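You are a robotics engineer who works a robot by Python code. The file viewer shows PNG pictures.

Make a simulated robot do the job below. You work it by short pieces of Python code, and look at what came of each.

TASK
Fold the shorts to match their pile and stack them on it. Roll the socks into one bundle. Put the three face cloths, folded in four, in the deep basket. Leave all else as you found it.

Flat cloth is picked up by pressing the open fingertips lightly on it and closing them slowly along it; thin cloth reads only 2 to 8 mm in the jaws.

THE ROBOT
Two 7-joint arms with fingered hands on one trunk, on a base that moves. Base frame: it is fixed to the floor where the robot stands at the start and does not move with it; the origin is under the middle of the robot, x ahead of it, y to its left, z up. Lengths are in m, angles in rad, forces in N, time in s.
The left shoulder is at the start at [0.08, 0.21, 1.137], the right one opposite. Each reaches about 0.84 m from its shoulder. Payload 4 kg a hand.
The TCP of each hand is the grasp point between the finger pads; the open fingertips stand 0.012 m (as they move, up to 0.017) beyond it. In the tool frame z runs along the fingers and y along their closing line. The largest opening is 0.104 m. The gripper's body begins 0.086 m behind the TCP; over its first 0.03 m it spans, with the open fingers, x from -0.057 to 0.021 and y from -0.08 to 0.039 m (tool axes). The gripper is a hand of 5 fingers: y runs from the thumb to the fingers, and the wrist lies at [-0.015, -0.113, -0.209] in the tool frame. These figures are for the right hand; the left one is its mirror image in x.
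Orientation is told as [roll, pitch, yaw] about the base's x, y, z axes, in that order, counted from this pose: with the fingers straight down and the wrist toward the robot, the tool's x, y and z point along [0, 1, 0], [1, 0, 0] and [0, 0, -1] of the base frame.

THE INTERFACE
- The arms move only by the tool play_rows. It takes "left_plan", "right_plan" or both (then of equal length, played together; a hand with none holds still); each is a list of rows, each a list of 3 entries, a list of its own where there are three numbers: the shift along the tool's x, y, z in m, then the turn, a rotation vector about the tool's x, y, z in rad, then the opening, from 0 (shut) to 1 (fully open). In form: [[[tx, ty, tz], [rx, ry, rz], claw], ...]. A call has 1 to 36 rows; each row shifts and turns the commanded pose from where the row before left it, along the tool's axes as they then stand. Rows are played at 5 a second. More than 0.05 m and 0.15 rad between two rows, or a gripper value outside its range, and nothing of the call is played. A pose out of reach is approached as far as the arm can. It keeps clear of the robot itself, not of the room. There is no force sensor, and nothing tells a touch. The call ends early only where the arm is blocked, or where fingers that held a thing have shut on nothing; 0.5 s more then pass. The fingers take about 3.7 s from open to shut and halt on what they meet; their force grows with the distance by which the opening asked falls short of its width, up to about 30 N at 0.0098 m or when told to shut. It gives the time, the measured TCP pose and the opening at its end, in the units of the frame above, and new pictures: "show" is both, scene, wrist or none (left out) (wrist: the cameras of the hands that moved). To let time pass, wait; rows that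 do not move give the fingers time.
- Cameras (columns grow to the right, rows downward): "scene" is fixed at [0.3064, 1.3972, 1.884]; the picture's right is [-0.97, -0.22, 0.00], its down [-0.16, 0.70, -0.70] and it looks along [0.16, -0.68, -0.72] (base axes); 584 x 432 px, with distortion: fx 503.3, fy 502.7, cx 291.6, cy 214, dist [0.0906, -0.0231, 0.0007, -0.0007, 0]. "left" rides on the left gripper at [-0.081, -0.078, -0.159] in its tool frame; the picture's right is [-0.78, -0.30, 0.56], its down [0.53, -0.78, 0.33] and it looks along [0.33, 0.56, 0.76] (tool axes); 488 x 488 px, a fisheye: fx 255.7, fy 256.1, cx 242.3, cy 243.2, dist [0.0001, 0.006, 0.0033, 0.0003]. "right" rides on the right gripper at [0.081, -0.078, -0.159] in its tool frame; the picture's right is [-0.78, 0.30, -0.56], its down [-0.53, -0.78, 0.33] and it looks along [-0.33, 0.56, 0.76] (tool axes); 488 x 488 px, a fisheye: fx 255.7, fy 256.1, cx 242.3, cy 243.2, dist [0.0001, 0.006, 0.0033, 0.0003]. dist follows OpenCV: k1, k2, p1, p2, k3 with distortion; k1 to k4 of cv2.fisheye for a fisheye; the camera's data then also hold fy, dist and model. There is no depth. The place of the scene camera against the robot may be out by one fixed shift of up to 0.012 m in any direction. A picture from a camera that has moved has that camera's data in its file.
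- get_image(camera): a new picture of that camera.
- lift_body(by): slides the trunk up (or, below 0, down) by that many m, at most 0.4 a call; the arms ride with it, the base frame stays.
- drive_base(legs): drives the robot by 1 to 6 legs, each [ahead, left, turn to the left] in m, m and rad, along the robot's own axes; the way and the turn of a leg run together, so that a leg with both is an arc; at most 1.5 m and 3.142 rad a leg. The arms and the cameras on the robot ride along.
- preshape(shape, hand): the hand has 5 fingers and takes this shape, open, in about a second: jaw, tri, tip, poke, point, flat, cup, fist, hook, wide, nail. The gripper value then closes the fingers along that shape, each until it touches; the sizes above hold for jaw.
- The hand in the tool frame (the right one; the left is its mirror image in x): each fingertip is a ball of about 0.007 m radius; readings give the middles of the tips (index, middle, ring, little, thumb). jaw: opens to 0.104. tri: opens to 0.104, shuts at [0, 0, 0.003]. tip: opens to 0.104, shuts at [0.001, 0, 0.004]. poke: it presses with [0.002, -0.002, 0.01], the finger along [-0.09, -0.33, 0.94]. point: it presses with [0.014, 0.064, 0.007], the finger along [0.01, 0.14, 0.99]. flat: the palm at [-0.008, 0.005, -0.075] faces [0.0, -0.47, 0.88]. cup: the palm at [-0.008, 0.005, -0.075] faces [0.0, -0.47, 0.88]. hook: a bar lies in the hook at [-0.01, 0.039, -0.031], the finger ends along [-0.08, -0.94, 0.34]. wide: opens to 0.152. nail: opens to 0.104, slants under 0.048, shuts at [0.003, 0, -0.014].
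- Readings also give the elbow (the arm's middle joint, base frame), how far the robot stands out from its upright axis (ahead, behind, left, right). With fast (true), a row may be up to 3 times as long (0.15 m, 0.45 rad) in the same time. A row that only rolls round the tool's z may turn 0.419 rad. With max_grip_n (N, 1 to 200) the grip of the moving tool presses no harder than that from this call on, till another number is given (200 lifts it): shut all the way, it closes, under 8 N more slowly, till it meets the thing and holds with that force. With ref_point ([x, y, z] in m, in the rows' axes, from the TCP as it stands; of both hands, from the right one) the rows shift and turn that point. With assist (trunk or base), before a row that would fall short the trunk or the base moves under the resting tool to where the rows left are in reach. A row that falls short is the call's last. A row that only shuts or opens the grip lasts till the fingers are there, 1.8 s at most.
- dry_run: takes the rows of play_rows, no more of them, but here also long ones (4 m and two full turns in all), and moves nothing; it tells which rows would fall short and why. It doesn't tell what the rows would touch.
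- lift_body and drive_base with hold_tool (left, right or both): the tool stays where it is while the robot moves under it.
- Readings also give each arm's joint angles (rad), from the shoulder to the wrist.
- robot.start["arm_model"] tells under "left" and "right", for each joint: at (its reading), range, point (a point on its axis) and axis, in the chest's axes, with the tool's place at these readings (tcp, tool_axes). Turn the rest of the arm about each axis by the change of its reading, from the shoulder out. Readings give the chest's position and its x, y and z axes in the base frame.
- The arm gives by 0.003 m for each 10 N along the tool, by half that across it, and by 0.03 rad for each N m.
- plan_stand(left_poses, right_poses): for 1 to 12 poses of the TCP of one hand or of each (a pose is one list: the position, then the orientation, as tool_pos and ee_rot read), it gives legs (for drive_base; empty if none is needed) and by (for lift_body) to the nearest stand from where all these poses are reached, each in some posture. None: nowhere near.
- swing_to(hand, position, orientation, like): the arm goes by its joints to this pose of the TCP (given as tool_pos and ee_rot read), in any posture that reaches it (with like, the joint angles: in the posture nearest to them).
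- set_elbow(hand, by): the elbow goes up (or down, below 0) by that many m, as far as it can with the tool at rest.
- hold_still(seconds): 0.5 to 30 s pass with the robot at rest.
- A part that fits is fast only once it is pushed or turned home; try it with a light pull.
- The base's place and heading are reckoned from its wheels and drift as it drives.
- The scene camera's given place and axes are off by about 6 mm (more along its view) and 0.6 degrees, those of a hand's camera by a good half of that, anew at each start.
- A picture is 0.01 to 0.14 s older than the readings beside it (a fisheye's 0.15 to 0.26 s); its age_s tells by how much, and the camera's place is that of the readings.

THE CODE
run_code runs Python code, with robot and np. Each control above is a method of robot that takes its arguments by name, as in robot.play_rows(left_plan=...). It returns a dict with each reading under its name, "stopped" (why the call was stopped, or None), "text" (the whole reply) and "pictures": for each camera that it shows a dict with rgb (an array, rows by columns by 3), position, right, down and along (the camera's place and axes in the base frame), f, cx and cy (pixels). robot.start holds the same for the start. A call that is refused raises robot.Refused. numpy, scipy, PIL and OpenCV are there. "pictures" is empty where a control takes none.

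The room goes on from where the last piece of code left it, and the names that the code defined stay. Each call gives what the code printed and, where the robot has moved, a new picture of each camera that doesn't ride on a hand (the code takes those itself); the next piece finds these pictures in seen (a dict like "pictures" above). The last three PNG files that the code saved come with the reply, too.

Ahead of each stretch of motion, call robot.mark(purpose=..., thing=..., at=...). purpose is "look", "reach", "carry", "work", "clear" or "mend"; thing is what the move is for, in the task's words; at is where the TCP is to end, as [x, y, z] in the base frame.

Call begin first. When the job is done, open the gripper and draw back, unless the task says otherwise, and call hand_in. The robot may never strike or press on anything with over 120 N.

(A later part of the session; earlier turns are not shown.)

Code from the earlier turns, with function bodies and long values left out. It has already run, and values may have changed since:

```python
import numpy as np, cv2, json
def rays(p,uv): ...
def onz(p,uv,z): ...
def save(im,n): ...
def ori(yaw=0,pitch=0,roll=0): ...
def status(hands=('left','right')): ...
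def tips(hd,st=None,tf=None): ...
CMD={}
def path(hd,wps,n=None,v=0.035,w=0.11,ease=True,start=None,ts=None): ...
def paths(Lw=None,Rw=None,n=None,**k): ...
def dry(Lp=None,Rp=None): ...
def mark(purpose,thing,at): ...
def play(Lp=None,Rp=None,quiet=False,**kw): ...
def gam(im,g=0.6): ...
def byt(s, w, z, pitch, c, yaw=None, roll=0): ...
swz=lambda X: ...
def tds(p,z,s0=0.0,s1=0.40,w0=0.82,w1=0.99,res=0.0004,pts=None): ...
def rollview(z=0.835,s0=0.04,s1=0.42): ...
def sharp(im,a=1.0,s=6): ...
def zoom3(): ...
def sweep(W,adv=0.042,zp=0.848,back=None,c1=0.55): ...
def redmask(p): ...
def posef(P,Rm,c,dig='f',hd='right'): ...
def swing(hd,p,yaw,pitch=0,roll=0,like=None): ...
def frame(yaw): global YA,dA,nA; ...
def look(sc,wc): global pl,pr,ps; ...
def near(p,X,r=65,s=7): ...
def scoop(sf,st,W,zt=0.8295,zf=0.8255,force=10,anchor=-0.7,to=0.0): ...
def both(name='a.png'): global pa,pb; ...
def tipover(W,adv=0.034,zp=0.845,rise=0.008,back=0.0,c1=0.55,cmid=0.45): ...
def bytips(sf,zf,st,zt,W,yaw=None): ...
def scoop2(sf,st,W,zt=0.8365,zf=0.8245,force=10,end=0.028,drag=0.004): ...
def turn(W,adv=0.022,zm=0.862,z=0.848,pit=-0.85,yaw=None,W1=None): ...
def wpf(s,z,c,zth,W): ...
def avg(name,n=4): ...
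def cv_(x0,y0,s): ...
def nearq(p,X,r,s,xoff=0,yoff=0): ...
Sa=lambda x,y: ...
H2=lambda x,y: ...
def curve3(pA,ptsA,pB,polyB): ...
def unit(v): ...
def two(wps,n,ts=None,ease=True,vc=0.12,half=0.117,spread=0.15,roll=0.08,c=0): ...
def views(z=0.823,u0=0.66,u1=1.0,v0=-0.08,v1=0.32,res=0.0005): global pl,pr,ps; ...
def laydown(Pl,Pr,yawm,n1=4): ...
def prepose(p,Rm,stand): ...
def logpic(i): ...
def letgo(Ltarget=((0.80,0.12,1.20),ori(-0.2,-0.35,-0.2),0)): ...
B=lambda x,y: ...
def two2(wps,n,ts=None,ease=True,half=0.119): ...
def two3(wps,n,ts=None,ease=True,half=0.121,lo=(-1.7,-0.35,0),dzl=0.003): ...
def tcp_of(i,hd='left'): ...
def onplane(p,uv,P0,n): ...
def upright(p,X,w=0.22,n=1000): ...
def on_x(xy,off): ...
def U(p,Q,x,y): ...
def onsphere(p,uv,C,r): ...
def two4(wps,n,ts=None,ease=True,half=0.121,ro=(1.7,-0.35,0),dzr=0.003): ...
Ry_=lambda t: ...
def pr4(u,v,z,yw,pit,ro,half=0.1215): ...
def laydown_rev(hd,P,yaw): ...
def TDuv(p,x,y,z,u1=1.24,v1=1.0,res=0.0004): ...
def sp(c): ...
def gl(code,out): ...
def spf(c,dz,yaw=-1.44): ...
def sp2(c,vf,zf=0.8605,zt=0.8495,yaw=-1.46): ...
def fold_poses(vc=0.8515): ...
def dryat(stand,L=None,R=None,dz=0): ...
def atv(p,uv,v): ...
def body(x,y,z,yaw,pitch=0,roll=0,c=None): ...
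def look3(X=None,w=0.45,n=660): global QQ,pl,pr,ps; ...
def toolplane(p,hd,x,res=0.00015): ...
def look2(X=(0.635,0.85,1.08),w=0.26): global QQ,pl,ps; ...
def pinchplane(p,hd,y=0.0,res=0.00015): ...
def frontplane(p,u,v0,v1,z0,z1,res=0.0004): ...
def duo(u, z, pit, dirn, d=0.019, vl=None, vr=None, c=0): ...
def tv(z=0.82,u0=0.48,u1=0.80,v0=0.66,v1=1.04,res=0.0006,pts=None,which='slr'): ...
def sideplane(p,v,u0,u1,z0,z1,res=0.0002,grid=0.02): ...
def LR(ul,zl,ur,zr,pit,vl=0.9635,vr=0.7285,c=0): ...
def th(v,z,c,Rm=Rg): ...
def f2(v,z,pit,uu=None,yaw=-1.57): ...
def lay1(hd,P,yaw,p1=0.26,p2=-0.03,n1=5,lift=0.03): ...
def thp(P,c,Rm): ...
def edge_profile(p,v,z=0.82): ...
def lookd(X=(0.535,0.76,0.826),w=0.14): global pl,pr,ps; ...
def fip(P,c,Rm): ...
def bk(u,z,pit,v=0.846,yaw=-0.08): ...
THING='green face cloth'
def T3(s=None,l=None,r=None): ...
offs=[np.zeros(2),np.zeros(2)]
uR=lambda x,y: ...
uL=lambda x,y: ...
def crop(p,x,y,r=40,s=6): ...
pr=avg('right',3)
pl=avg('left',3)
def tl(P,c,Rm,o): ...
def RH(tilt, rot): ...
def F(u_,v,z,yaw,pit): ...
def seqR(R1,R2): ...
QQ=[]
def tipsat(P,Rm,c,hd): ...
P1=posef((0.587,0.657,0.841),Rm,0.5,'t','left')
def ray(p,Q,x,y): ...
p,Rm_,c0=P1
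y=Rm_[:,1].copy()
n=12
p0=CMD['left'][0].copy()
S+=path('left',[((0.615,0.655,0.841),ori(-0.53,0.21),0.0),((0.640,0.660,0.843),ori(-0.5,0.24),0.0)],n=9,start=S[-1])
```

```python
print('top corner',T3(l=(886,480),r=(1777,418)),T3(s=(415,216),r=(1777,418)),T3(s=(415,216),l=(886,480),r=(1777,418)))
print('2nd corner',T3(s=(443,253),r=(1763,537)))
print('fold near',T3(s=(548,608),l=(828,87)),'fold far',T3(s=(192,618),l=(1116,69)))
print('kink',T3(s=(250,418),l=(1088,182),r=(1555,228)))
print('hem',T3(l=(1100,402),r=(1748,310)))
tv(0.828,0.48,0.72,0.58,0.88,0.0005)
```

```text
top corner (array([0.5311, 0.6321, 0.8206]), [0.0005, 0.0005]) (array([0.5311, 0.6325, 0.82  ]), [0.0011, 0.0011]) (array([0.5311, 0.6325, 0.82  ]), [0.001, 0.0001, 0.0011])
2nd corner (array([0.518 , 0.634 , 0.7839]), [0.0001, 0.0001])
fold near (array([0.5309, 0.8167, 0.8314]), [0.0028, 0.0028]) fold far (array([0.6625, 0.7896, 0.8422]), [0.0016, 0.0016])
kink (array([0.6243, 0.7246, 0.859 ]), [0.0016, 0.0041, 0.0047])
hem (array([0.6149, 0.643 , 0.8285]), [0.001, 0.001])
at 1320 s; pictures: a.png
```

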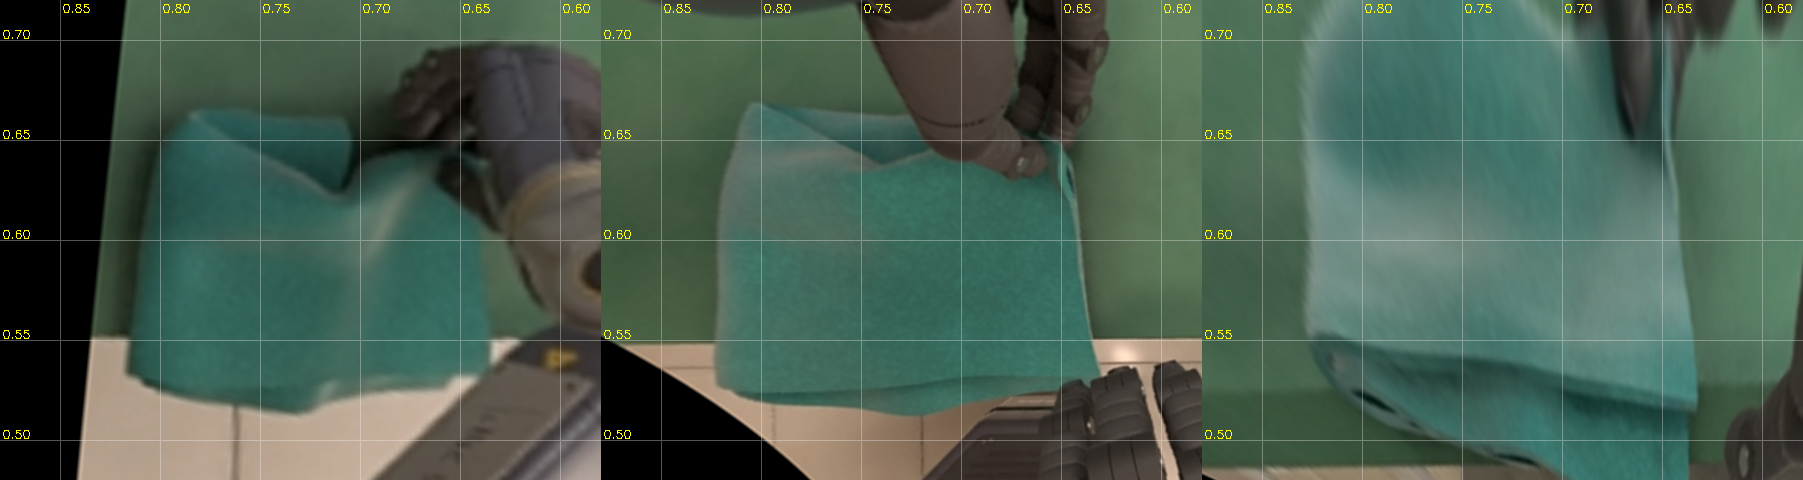

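```python
def tr_(P,c,Rm): return posef(np.array(P),Rm,c,'t','right')
for yaw,pit in [(0.3,-0.95),(0.15,-0.95),(0.45,-0.95),(0.3,-0.85)]:
    Rr=ori(yaw,pit)
    W=[tr_((0.497,0.640,0.785),0.68,Rr),tr_((0.518,0.650,0.768),0.72,Rr),tr_((0.536,0.652,0.785),0.55,Rr),tr_((0.538,0.652,0.805),0.3,Rr),tr_((0.538,0.652,0.823),0.0,Rr)]
    e=W[-1][0]
    W2=W+[(e+[0.005,0.05,0.08],Rr,0),(e+[0.008,0.13,0.125],Rr,0),(e+[0.008,0.2,0.115],Rr,0),(e+[0.008,0.14,0.08],Rr,0),(e+[0.01,0.086,0.018],Rr,0)]
    print(yaw,pit); dry(None,path('right',W2))
for w_ in W: print(tipsat(*w_,'right')[[0,1,4]].round(3).tolist())
```

```text
0.3 -0.95
DRY: right hand would fall short: row 4 (row 4: joint 1, 3 at its end (1 is at the shoulder); short by 0.02 m and 0.07 rad; another posture of the arm reaches the last pose; with assist the robot looks for a place from which the rows are in reach)
0.15 -0.95
DRY: right hand would fall short: row 3, 4, 5 (row 3: joint 1, 3 at its end (1 is at the shoulder); short by 0.003 m and 0.017 rad; another posture of the arm reaches the last pose; with assist the robot looks for a place from which the rows are in reach)
0.45 -0.95
DRY: every row is in reach
0.3 -0.85
DRY: every row is in reach
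[[0.55, 0.663, 0.849], [0.555, 0.646, 0.849], [0.497, 0.64, 0.785]]
[[0.573, 0.673, 0.835], [0.579, 0.657, 0.835], [0.517, 0.65, 0.768]]
[[0.58, 0.672, 0.839], [0.585, 0.656, 0.839], [0.536, 0.652, 0.785]]
[[0.566, 0.667, 0.839], [0.571, 0.651, 0.839], [0.538, 0.652, 0.805]]
[[0.548, 0.661, 0.836], [0.553, 0.645, 0.836], [0.54, 0.653, 0.825]]
at 1320 s; pictures: scene
```

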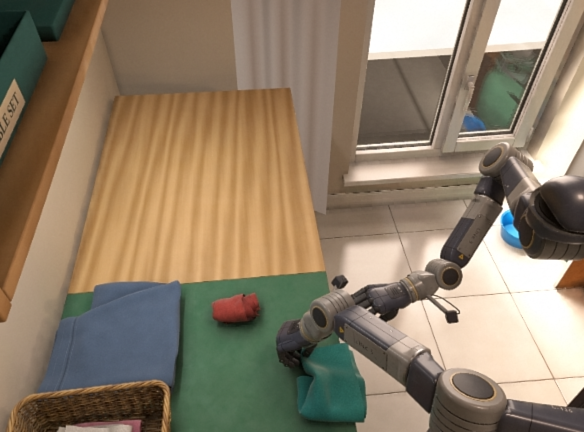

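```python
Rr=ori(0.47,-0.95)
W=[tr_((0.495,0.632,0.795),0.66,Rr),tr_((0.503,0.642,0.772),0.72,Rr),tr_((0.520,0.649,0.768),0.73,Rr),tr_((0.534,0.651,0.780),0.60,Rr)]
for w_ in W: print(tipsat(*w_,'right')[[0,1,4]].round(3).tolist())
S=path('right',W,n=14,ts=[0.4,0.62,0.82,1.0])
if dry(None,S):
    mark('mend',THING,(0.545,0.655,0.83))
    play(None,S)
    look3((0.55,0.66,0.82),0.2); print(tips('right').round(4)); status()
```

```text
[[0.536, 0.66, 0.863], [0.544, 0.645, 0.862], [0.495, 0.632, 0.795]]
[[0.547, 0.671, 0.845], [0.555, 0.656, 0.845], [0.502, 0.642, 0.772]]
[[0.565, 0.678, 0.842], [0.573, 0.664, 0.841], [0.519, 0.649, 0.768]]
[[0.572, 0.677, 0.843], [0.58, 0.662, 0.842], [0.534, 0.651, 0.78]]
DRY: every row is in reach
r t=1323.3 p [0.5513 0.6603 0.8134] d(mm) [-0.9  0.1 -0.2] dR [0.004 0.003 0.009] gap 0.0611 tipz [0.8345 0.8355 0.8376 0.8442 0.773 ] elb [0.18 0.37 1.03]
[[0.5705 0.6768 0.8415]
 [0.5786 0.6623 0.8425]
 [0.5832 0.6462 0.8446]
 [0.5819 0.6287 0.8512]
 [0.5337 0.6515 0.78  ]]
t 1323.3 stopped None base [0.0864 0.8415 0.0116 1.1769]
  left [0.6403 0.6597 0.8435] rpy [ 0.002  0.243 -0.5  ] gap 0.0116 elbow [0.45 0.95 1.17] q [-0.43  1.52 -2.05  0.59  1.73 -0.91  0.57]
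  right [0.5513 0.6603 0.8134] rpy [ 0.009 -0.949  0.472] gap 0.0611 elbow [0.18 0.37 1.03] q [ 1.5   1.   -2.49  1.6  -2.04 -0.77  2.87]
at 1323 s; pictures: scene, b.png, a.png
```

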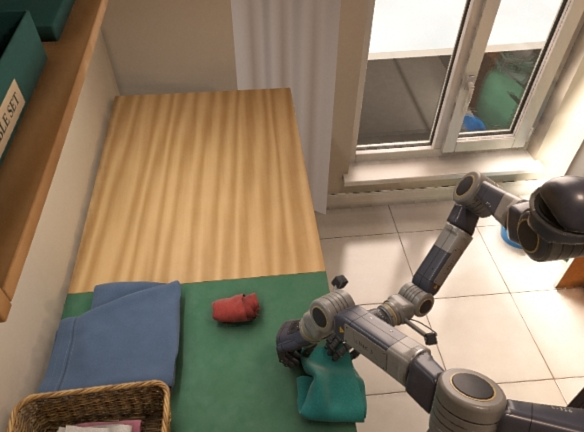

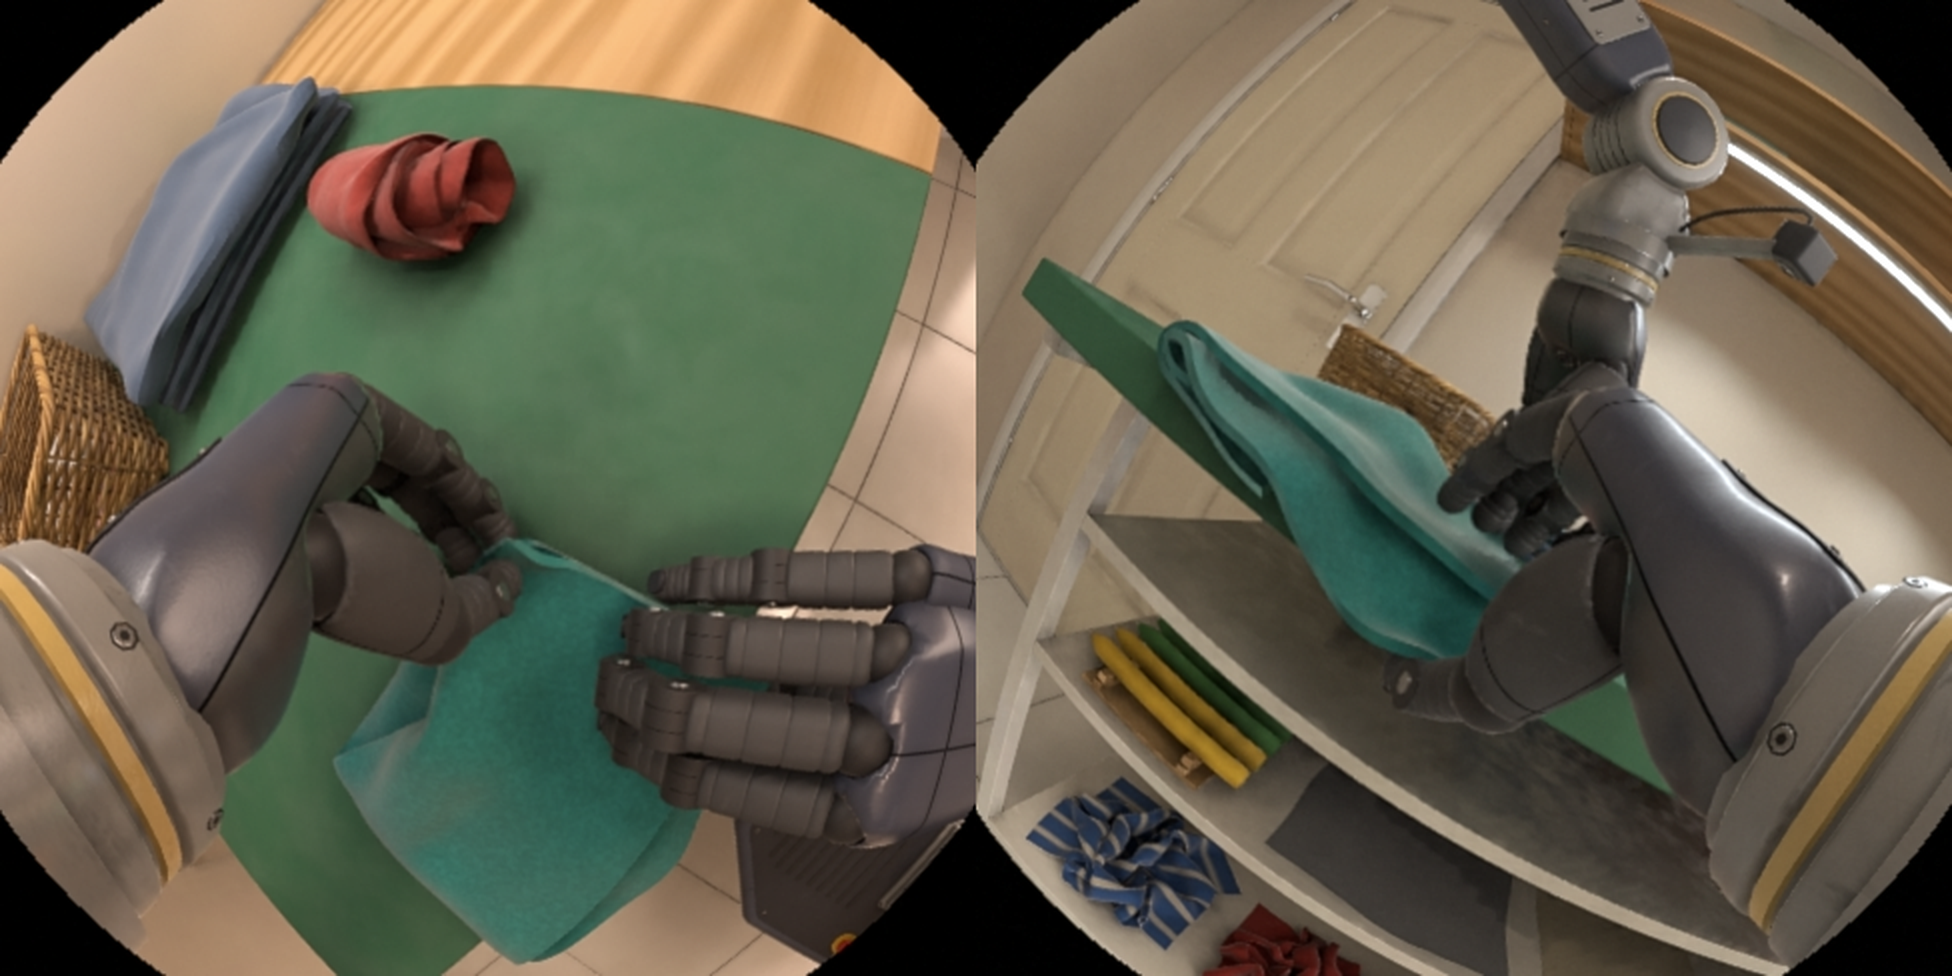

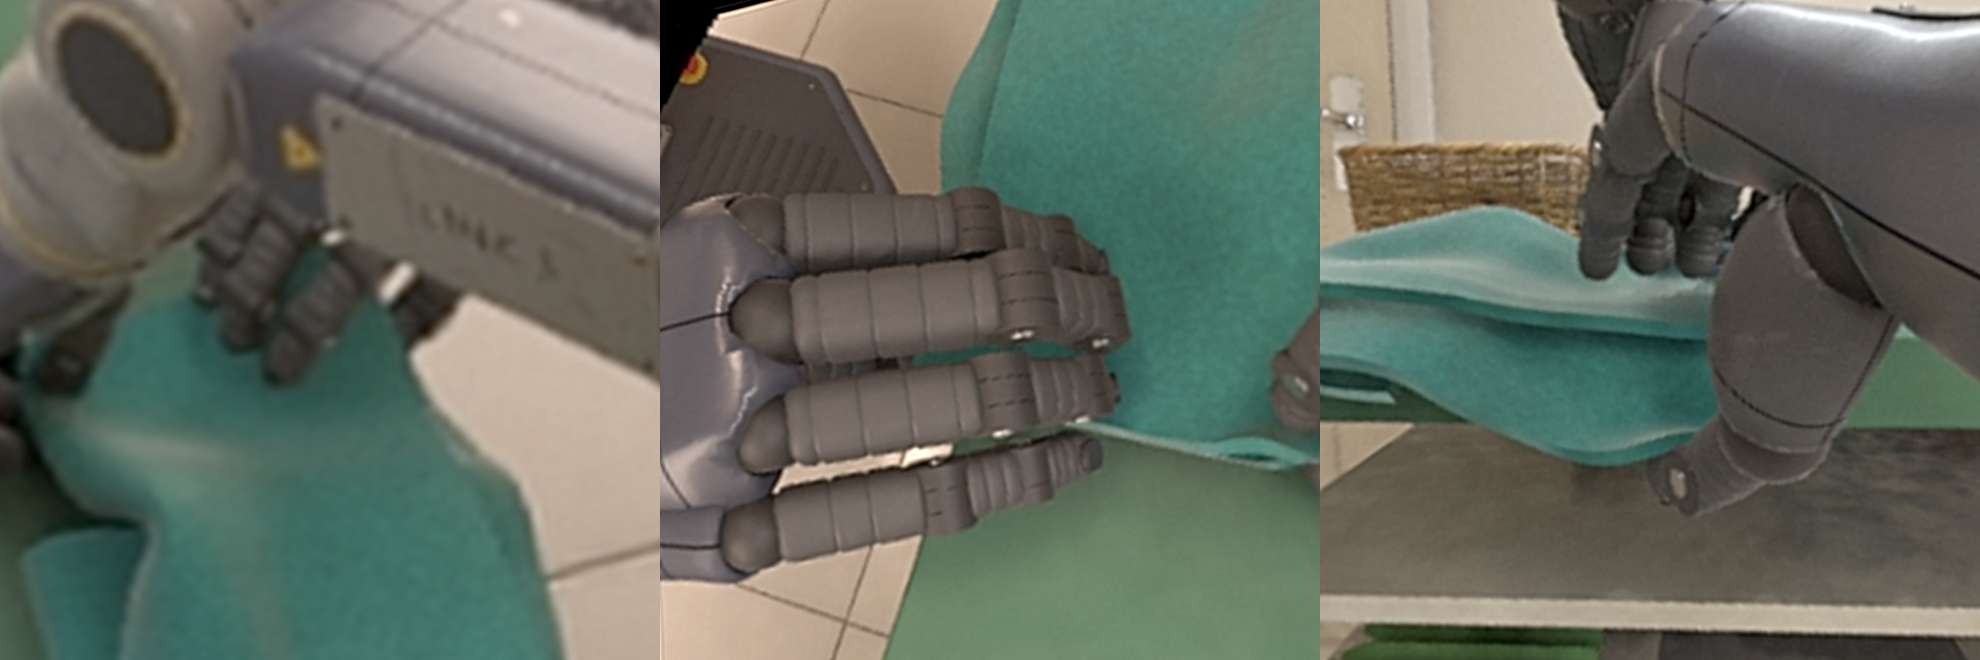

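```python
pr=avg('right',4); ps=avg('scene',3)
im,Q=upright(pr,(0.535,0.665,0.80),0.12,950); a=sharp(gam(im,0.6),1.0,8)
im2,Q2=upright(ps,(0.535,0.665,0.80),0.16,950); b=sharp(gam(im2,0.7),1.0,8)
save(np.hstack([a,b]),'a.png'); print(pr['position'])
```

```text
[0.3633 0.651  0.8439]
at 1323 s; pictures: a.png
```

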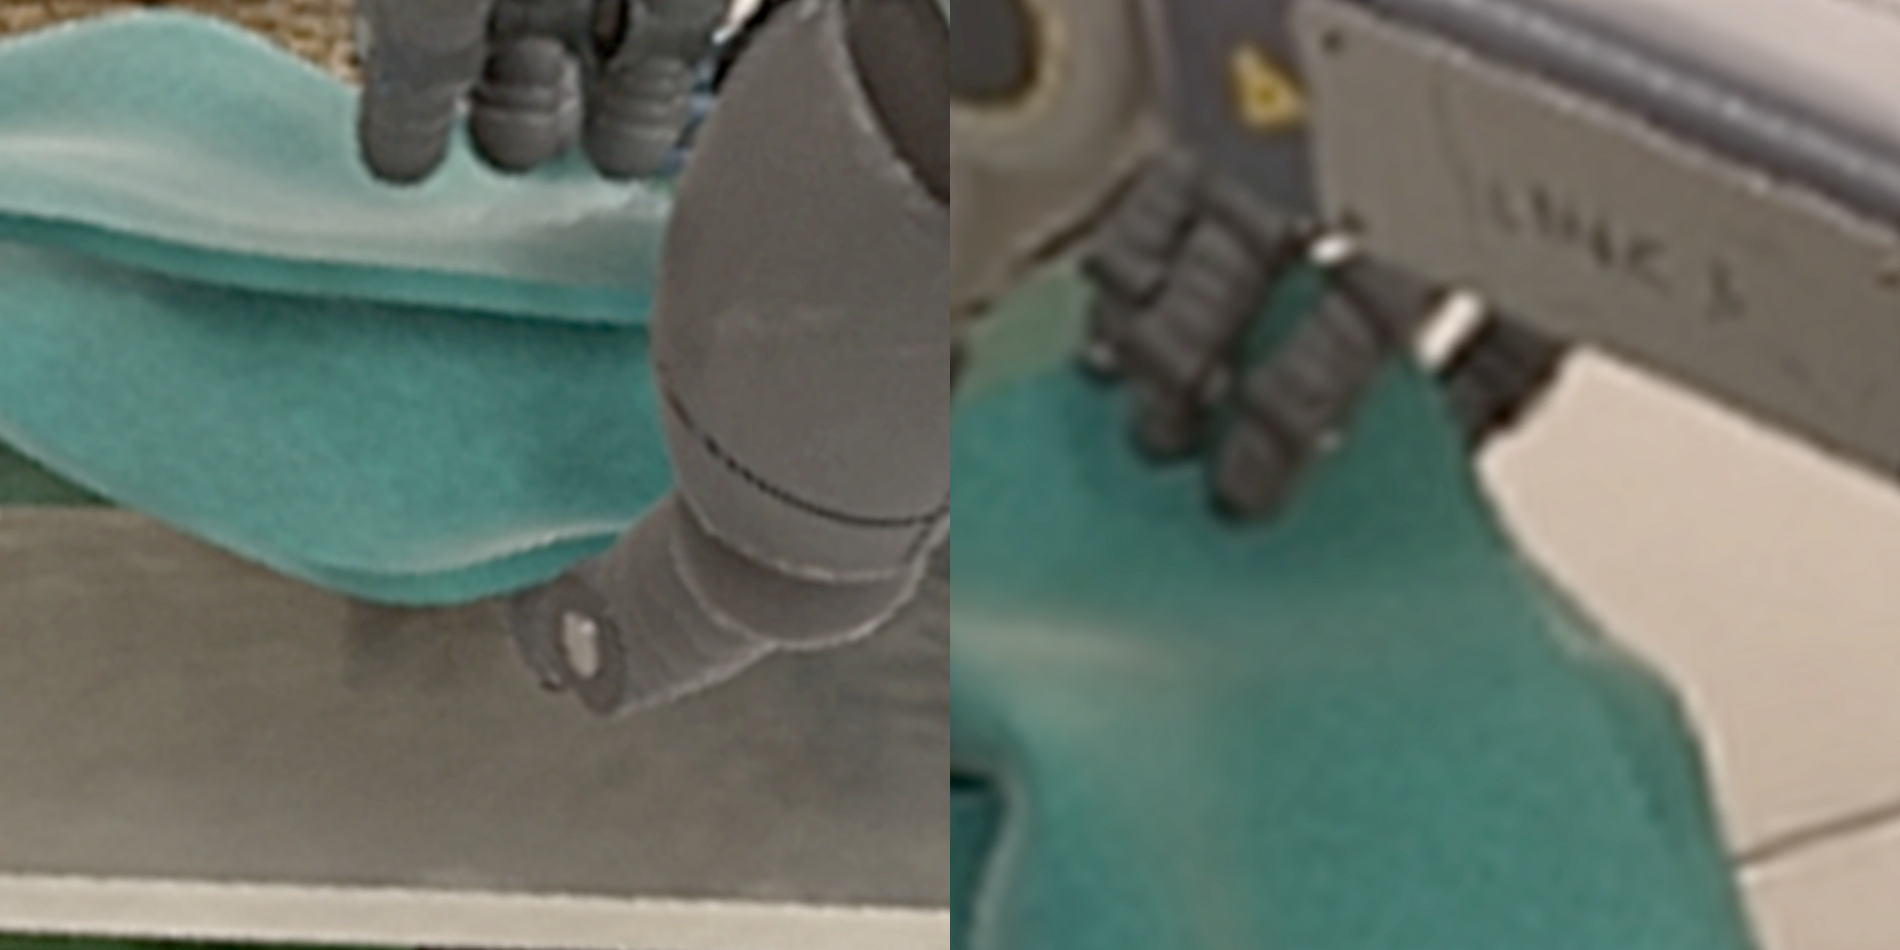

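```python
W=[tr_((0.536,0.652,0.797),0.44,Rr),tr_((0.537,0.652,0.812),0.27,Rr),tr_((0.538,0.652,0.824),0.05,Rr)]
W.append((W[-1][0],Rr,0.0))
for w_ in W: print(tipsat(*w_,'right')[[0,1,4]].round(3).tolist())
S=path('right',W,n=14,ts=[0.27,0.55,0.92,1.0],ease=False); S+=[S[-1]]*2
Lp=path('left',[((0.632,0.660,0.843),None,0.0)],n=7); Lp+=[Lp[-1]]*(len(S)-7)
if dry(Lp,S):
    play(Lp,S,max_grip_n=10)
    look3((0.55,0.66,0.825),0.2); print(tips('right').round(4)); status()
```

```text
[[0.565, 0.674, 0.846], [0.573, 0.659, 0.846], [0.536, 0.652, 0.797]]
[[0.557, 0.669, 0.847], [0.565, 0.654, 0.846], [0.537, 0.652, 0.812]]
[[0.547, 0.663, 0.84], [0.554, 0.648, 0.84], [0.538, 0.652, 0.824]]
[[0.545, 0.662, 0.838], [0.553, 0.647, 0.838], [0.54, 0.653, 0.827]]
DRY: every row is in reach
l t=1327.1 p [0.6321 0.6601 0.8433] d(mm) [0.1 0.1 0.3] dR [ 0.003  0.002 -0.001] gap 0.0116 tipz [0.8304 0.8309 0.8344 0.8458 0.8363] elb [0.45 0.95 1.18]
r t=1327.1 p [0.5407 0.6533 0.8348] d(mm) [-0.9 -0.6  0. ] dR [0.005 0.004 0.01 ] gap 0.0142 tipz [0.8362 0.8369 0.8351 0.8426 0.8205] elb [0.17 0.36 1.04]
[[0.5475 0.6628 0.8432]
 [0.5548 0.6484 0.8439]
 [0.5597 0.6316 0.8421]
 [0.557  0.6141 0.8496]
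 [0.5367 0.653  0.8275]]
t 1327.1 stopped None base [0.0864 0.8415 0.0116 1.1769]
  left [0.6321 0.6601 0.8433] rpy [ 0.002  0.243 -0.5  ] gap 0.0116 elbow [0.45 0.95 1.18] q [-0.41  1.54 -2.06  0.65  1.71 -0.91  0.61]
  right [0.5407 0.6533 0.8348] rpy [ 0.01  -0.949  0.472] gap 0.0142 elbow [0.17 0.36 1.04] q [ 1.55  1.06 -2.5   1.69 -2.02 -0.75  2.86]
at 1327 s; pictures: scene, b.png, a.png
```

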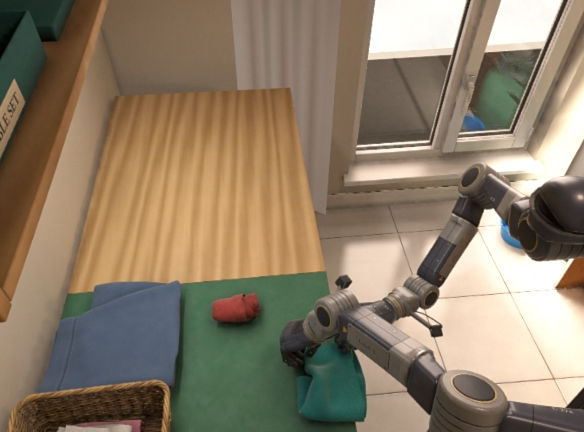

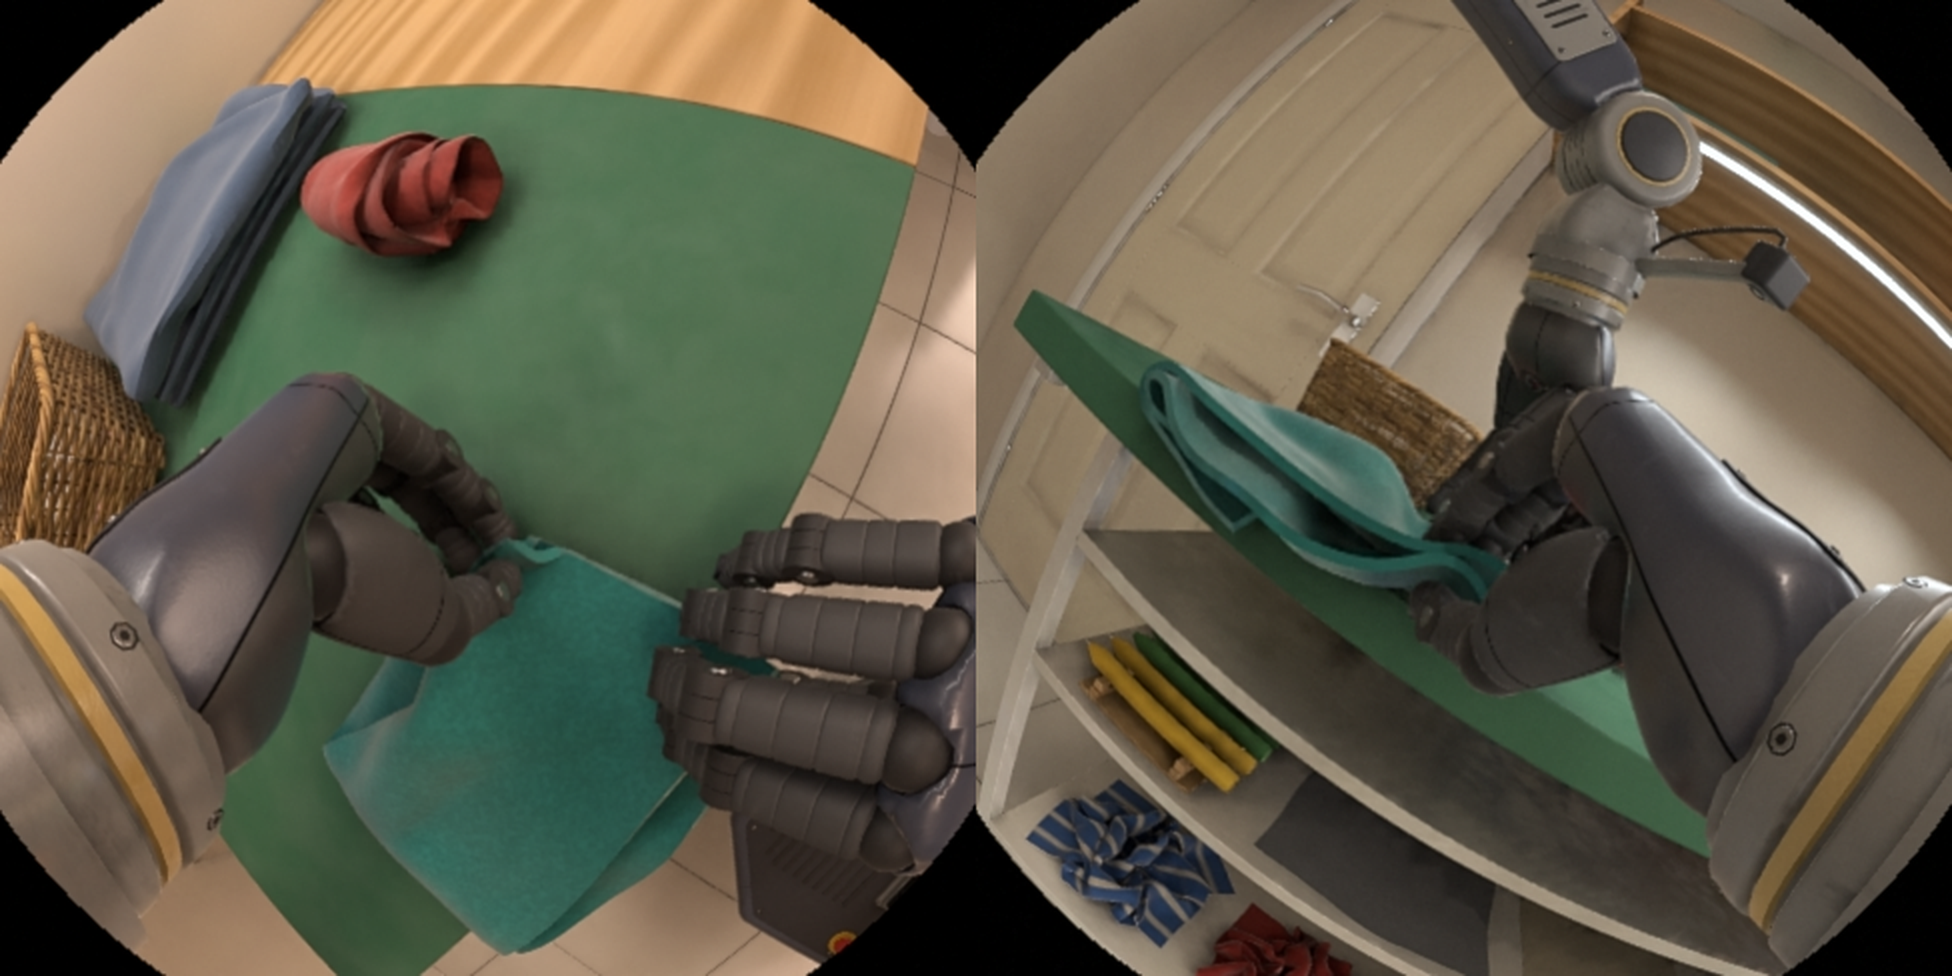

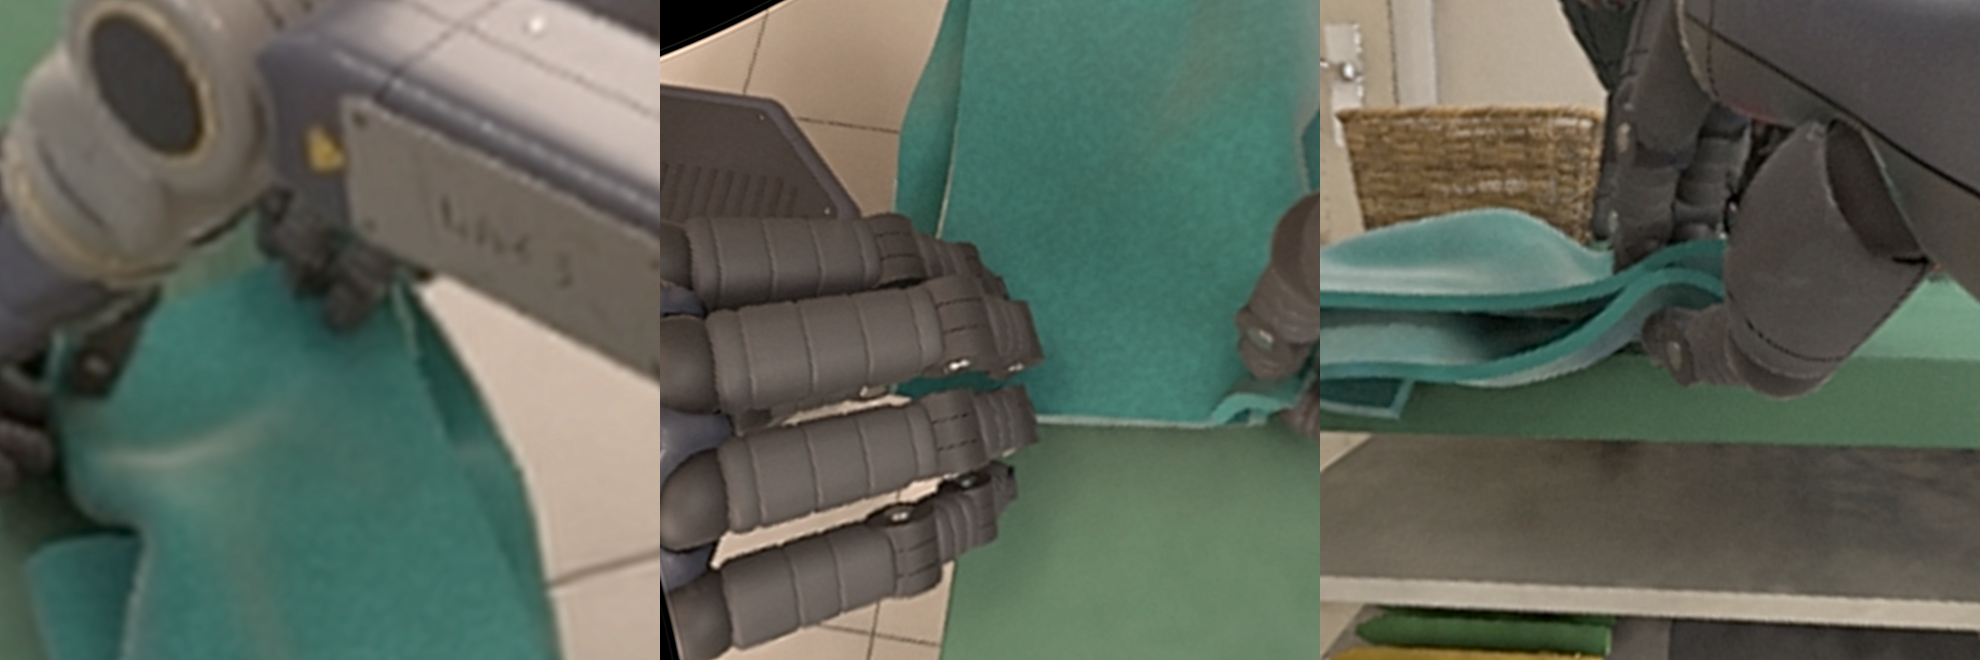

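```python
eR=CMD['right'][0].copy(); eL=CMD['left'][0].copy(); print(eR,eL)
Rw=[((0.543,0.668,0.872),None,0.0),((0.546,0.715,0.925),None,0.0),((0.548,0.785,0.955),None,0.0),((0.548,0.852,0.945),None,0.0)]
Lw=[((0.635,0.671,0.878),None,0.0),((0.639,0.713,0.930),None,0.0),((0.641,0.778,0.960),None,0.0),((0.641,0.840,0.950),None,0.0)]
Lp,Rp=paths(Lw,Rw,n=22,ts=[0.17,0.45,0.74,1.0])
if dry(Lp,Rp):
    mark('mend',THING,(0.60,0.846,0.947))
    play(Lp,Rp)
    look3((0.59,0.80,0.87),0.30); status()
```

```text
[0.5416 0.6538 0.8348] [0.632 0.66  0.843]
DRY: every row is in reach
l t=1332.0 p [0.6413 0.8401 0.9506] d(mm) [0.3 0.1 0.6] dR [ 0.002 -0.    -0.001] gap 0.0099 tipz [0.9367 0.9382 0.9417 0.9531 0.9441] elb [0.44 1.12 1.27]
r t=1332.0 p [0.5467 0.8521 0.9454] d(mm) [-1.3  0.1  0.4] dR [0.005 0.001 0.009] gap 0.0129 tipz [0.9463 0.9466 0.9436 0.9535 0.9311] elb [0.24 0.45 0.95]
t 1332.0 stopped None base [0.0864 0.8415 0.0116 1.1765]
  left [0.6413 0.8401 0.9506] rpy [ 0.002  0.241 -0.5  ] gap 0.0099 elbow [0.44 1.12 1.27] q [ 0.18  1.87 -1.99  1.26  1.79 -0.93  0.53]
  right [0.5467 0.8521 0.9454] rpy [ 0.009 -0.951  0.472] gap 0.0129 elbow [0.24 0.45 0.95] q [ 1.14  0.66 -2.17  2.03 -1.04 -0.7   1.55]
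at 1332 s; pictures: scene, b.png, a.png
```

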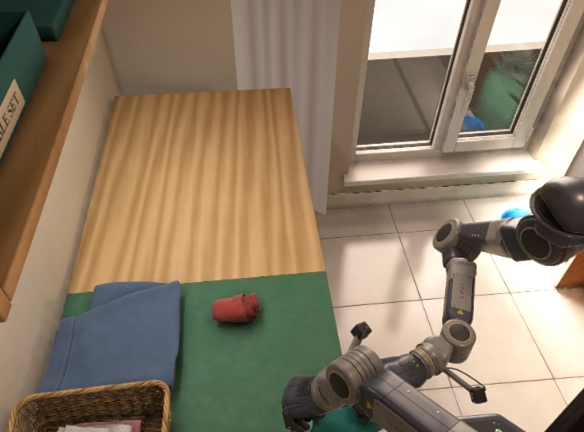

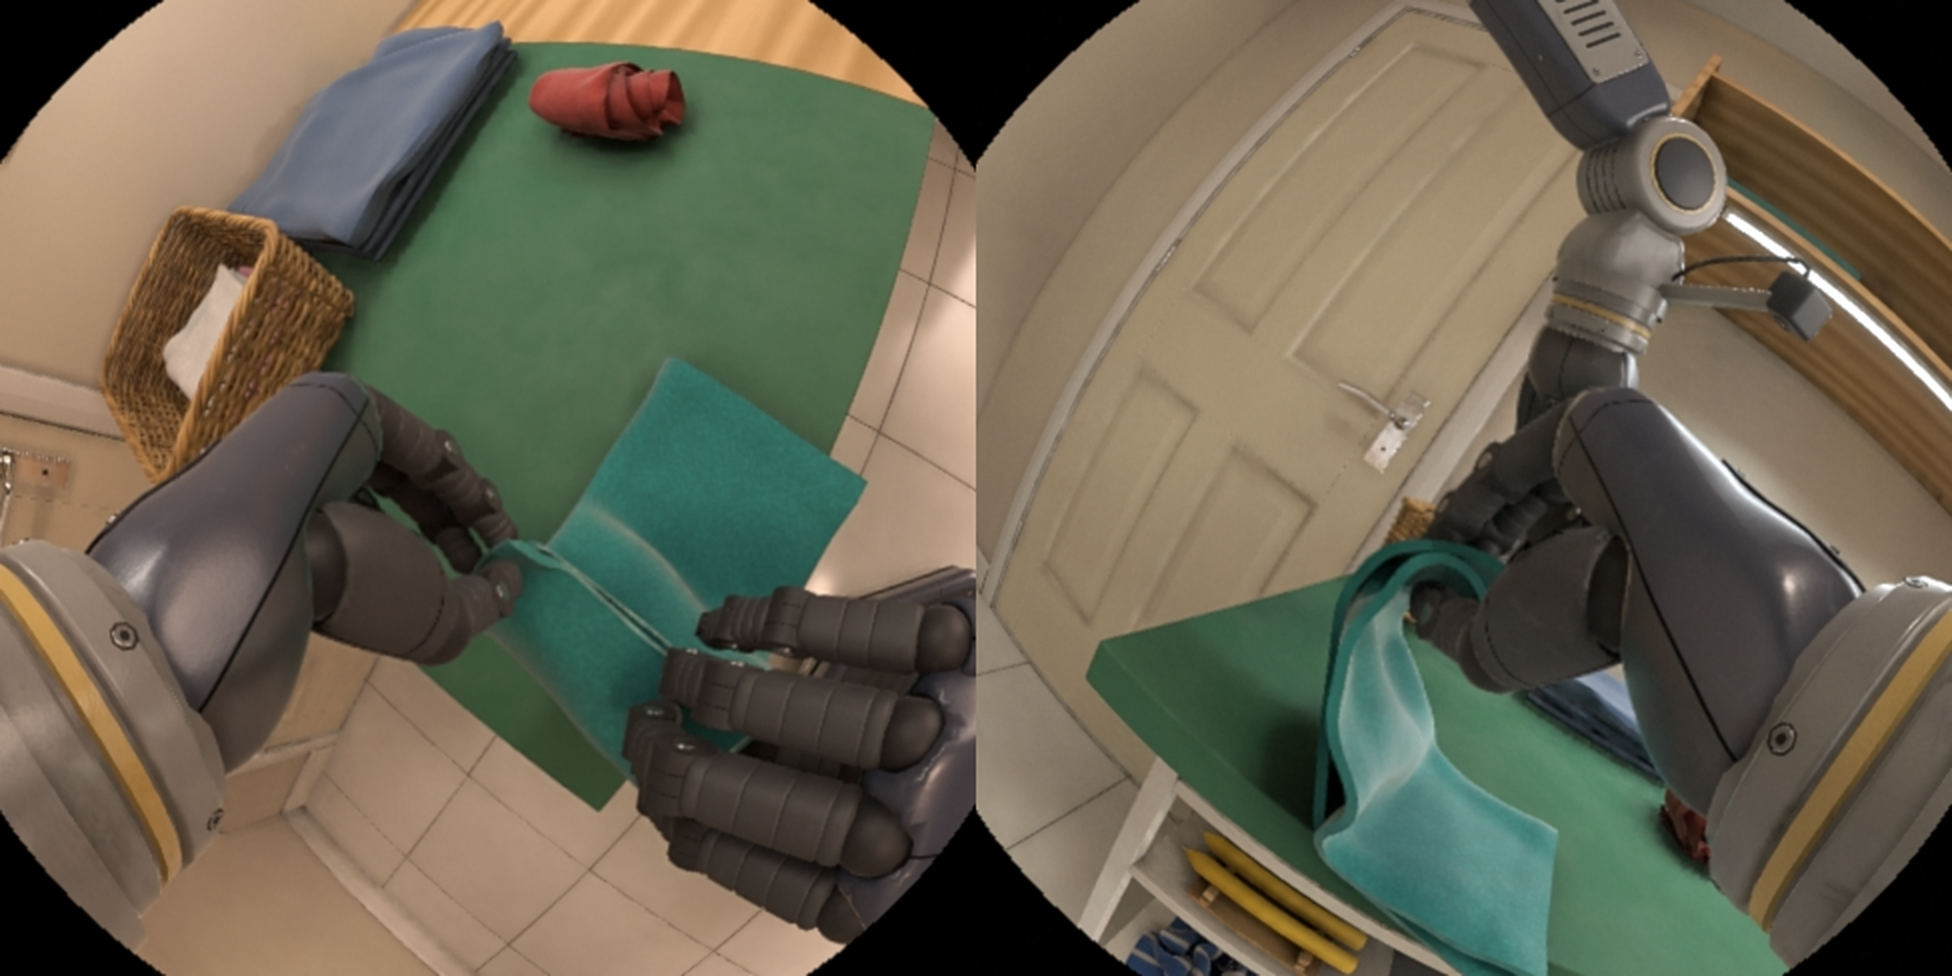

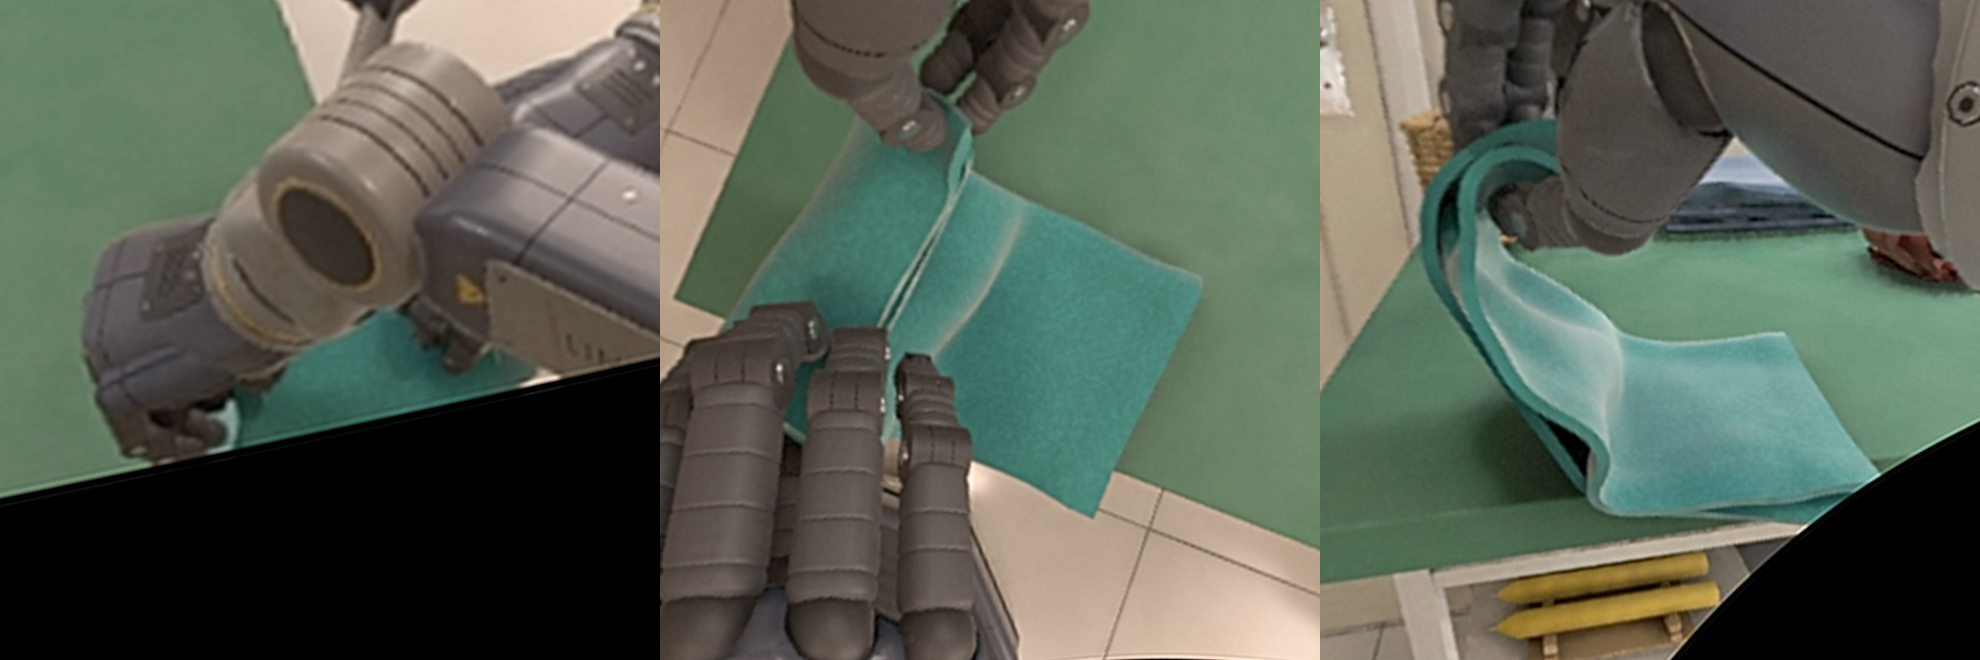

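```python
def atu(p,uv,u):
    d=rays(p,uv)[0]; return p['position']+d*(u-p['position'][0])/d[0]
inner=[(1880,484),(1800,497),(1700,510),(1625,513),(1598,497),(1603,462),(1585,432),(1535,398),(1495,340),(1470,280),(1464,215),(1480,170),(1520,153),(1555,165)]
outer=[(1810,520),(1700,514),(1610,515),(1590,495),(1550,440),(1500,365),(1455,295),(1430,235),(1437,185),(1475,145),(1520,128),(1555,128)]
for nm,L_,u_ in(('inner',inner,0.523),('outer',outer,0.53)):
    P_=np.array([atu(pr,U(pr,QQ[2],x-1320,y),u_) for x,y in L_]); print(nm,P_[:,1:].round(3).tolist(),'len',np.linalg.norm(np.diff(P_,axis=0),axis=1).sum())
print('far corner',T3(l=(1202,279),r=(1785,333)),'near',onz(pl,U(pl,QQ[1],1094-660,517)-offs[1],0.82))
print('far S',T3(l=(1030,205),r=(1618,332)))
print(pr['position'],pl['position'])
```

```text
inner [[0.717, 0.824], [0.752, 0.823], [0.793, 0.823], [0.822, 0.826], [0.832, 0.835], [0.829, 0.851], [0.835, 0.864], [0.851, 0.879], [0.861, 0.901], [0.866, 0.921], [0.865, 0.94], [0.859, 0.952], [0.848, 0.956], [0.839, 0.953]] len 0.268400390731135
outer [[0.742, 0.803], [0.791, 0.815], [0.827, 0.82], [0.834, 0.831], [0.847, 0.858], [0.861, 0.889], [0.872, 0.914], [0.876, 0.933], [0.872, 0.947], [0.861, 0.958], [0.848, 0.962], [0.838, 0.962]] len 0.26419502098683706
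far corner (array([0.6601, 0.7041, 0.829 ]), [0.0025, 0.0025]) near [[0.5226 0.7143 0.82  ]]
far S (array([0.662 , 0.8059, 0.8374]), [0.0, 0.0])
[0.3587 0.8428 0.9757] [0.5671 0.7909 1.1217]
at 1332 s; pictures: none, as the robot has not moved
```

```python
Rw=[((0.549,0.872,0.934),None,0.0),((0.550,0.890,0.915),None,0.0)]
Lw=[((0.643,0.860,0.939),None,0.0),((0.644,0.878,0.919),None,0.0)]
Lp,Rp=paths(Lw,Rw,n=8,ts=[0.5,1.0])
if dry(Lp,Rp):
    mark('mend',THING,(0.60,0.884,0.917))
    play(Lp,Rp)
    look3((0.59,0.82,0.86),0.30); status()
```

```text
DRY: every row is in reach
l t=1334.7 p [0.6439 0.8792 0.9195] d(mm) [-0.1  1.2  0.5] dR [ 0.003  0.002 -0.001] gap 0.0079 tipz [0.9056 0.9068 0.9115 0.9232 0.913 ] elb [0.43 1.15 1.26]
r t=1334.7 p [0.5482 0.8894 0.9158] d(mm) [-1.8 -0.6  0.8] dR [0.004 0.001 0.009] gap 0.0129 tipz [0.9167 0.917  0.9141 0.924  0.9015] elb [0.24 0.49 0.92]
t 1334.7 stopped None base [0.0864 0.8415 0.0116 1.1767]
  left [0.6439 0.8792 0.9195] rpy [ 0.002  0.243 -0.5  ] gap 0.0079 elbow [0.43 1.15 1.26] q [ 0.27  1.83 -2.02  1.31  1.75 -0.85  0.5 ]
  right [0.5482 0.8894 0.9158] rpy [ 0.007 -0.951  0.474] gap 0.0129 elbow [0.24 0.49 0.92] q [ 1.04  0.52 -2.13  1.89 -1.16 -0.7   1.58]
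at 1335 s; pictures: scene, b.png, a.png
```

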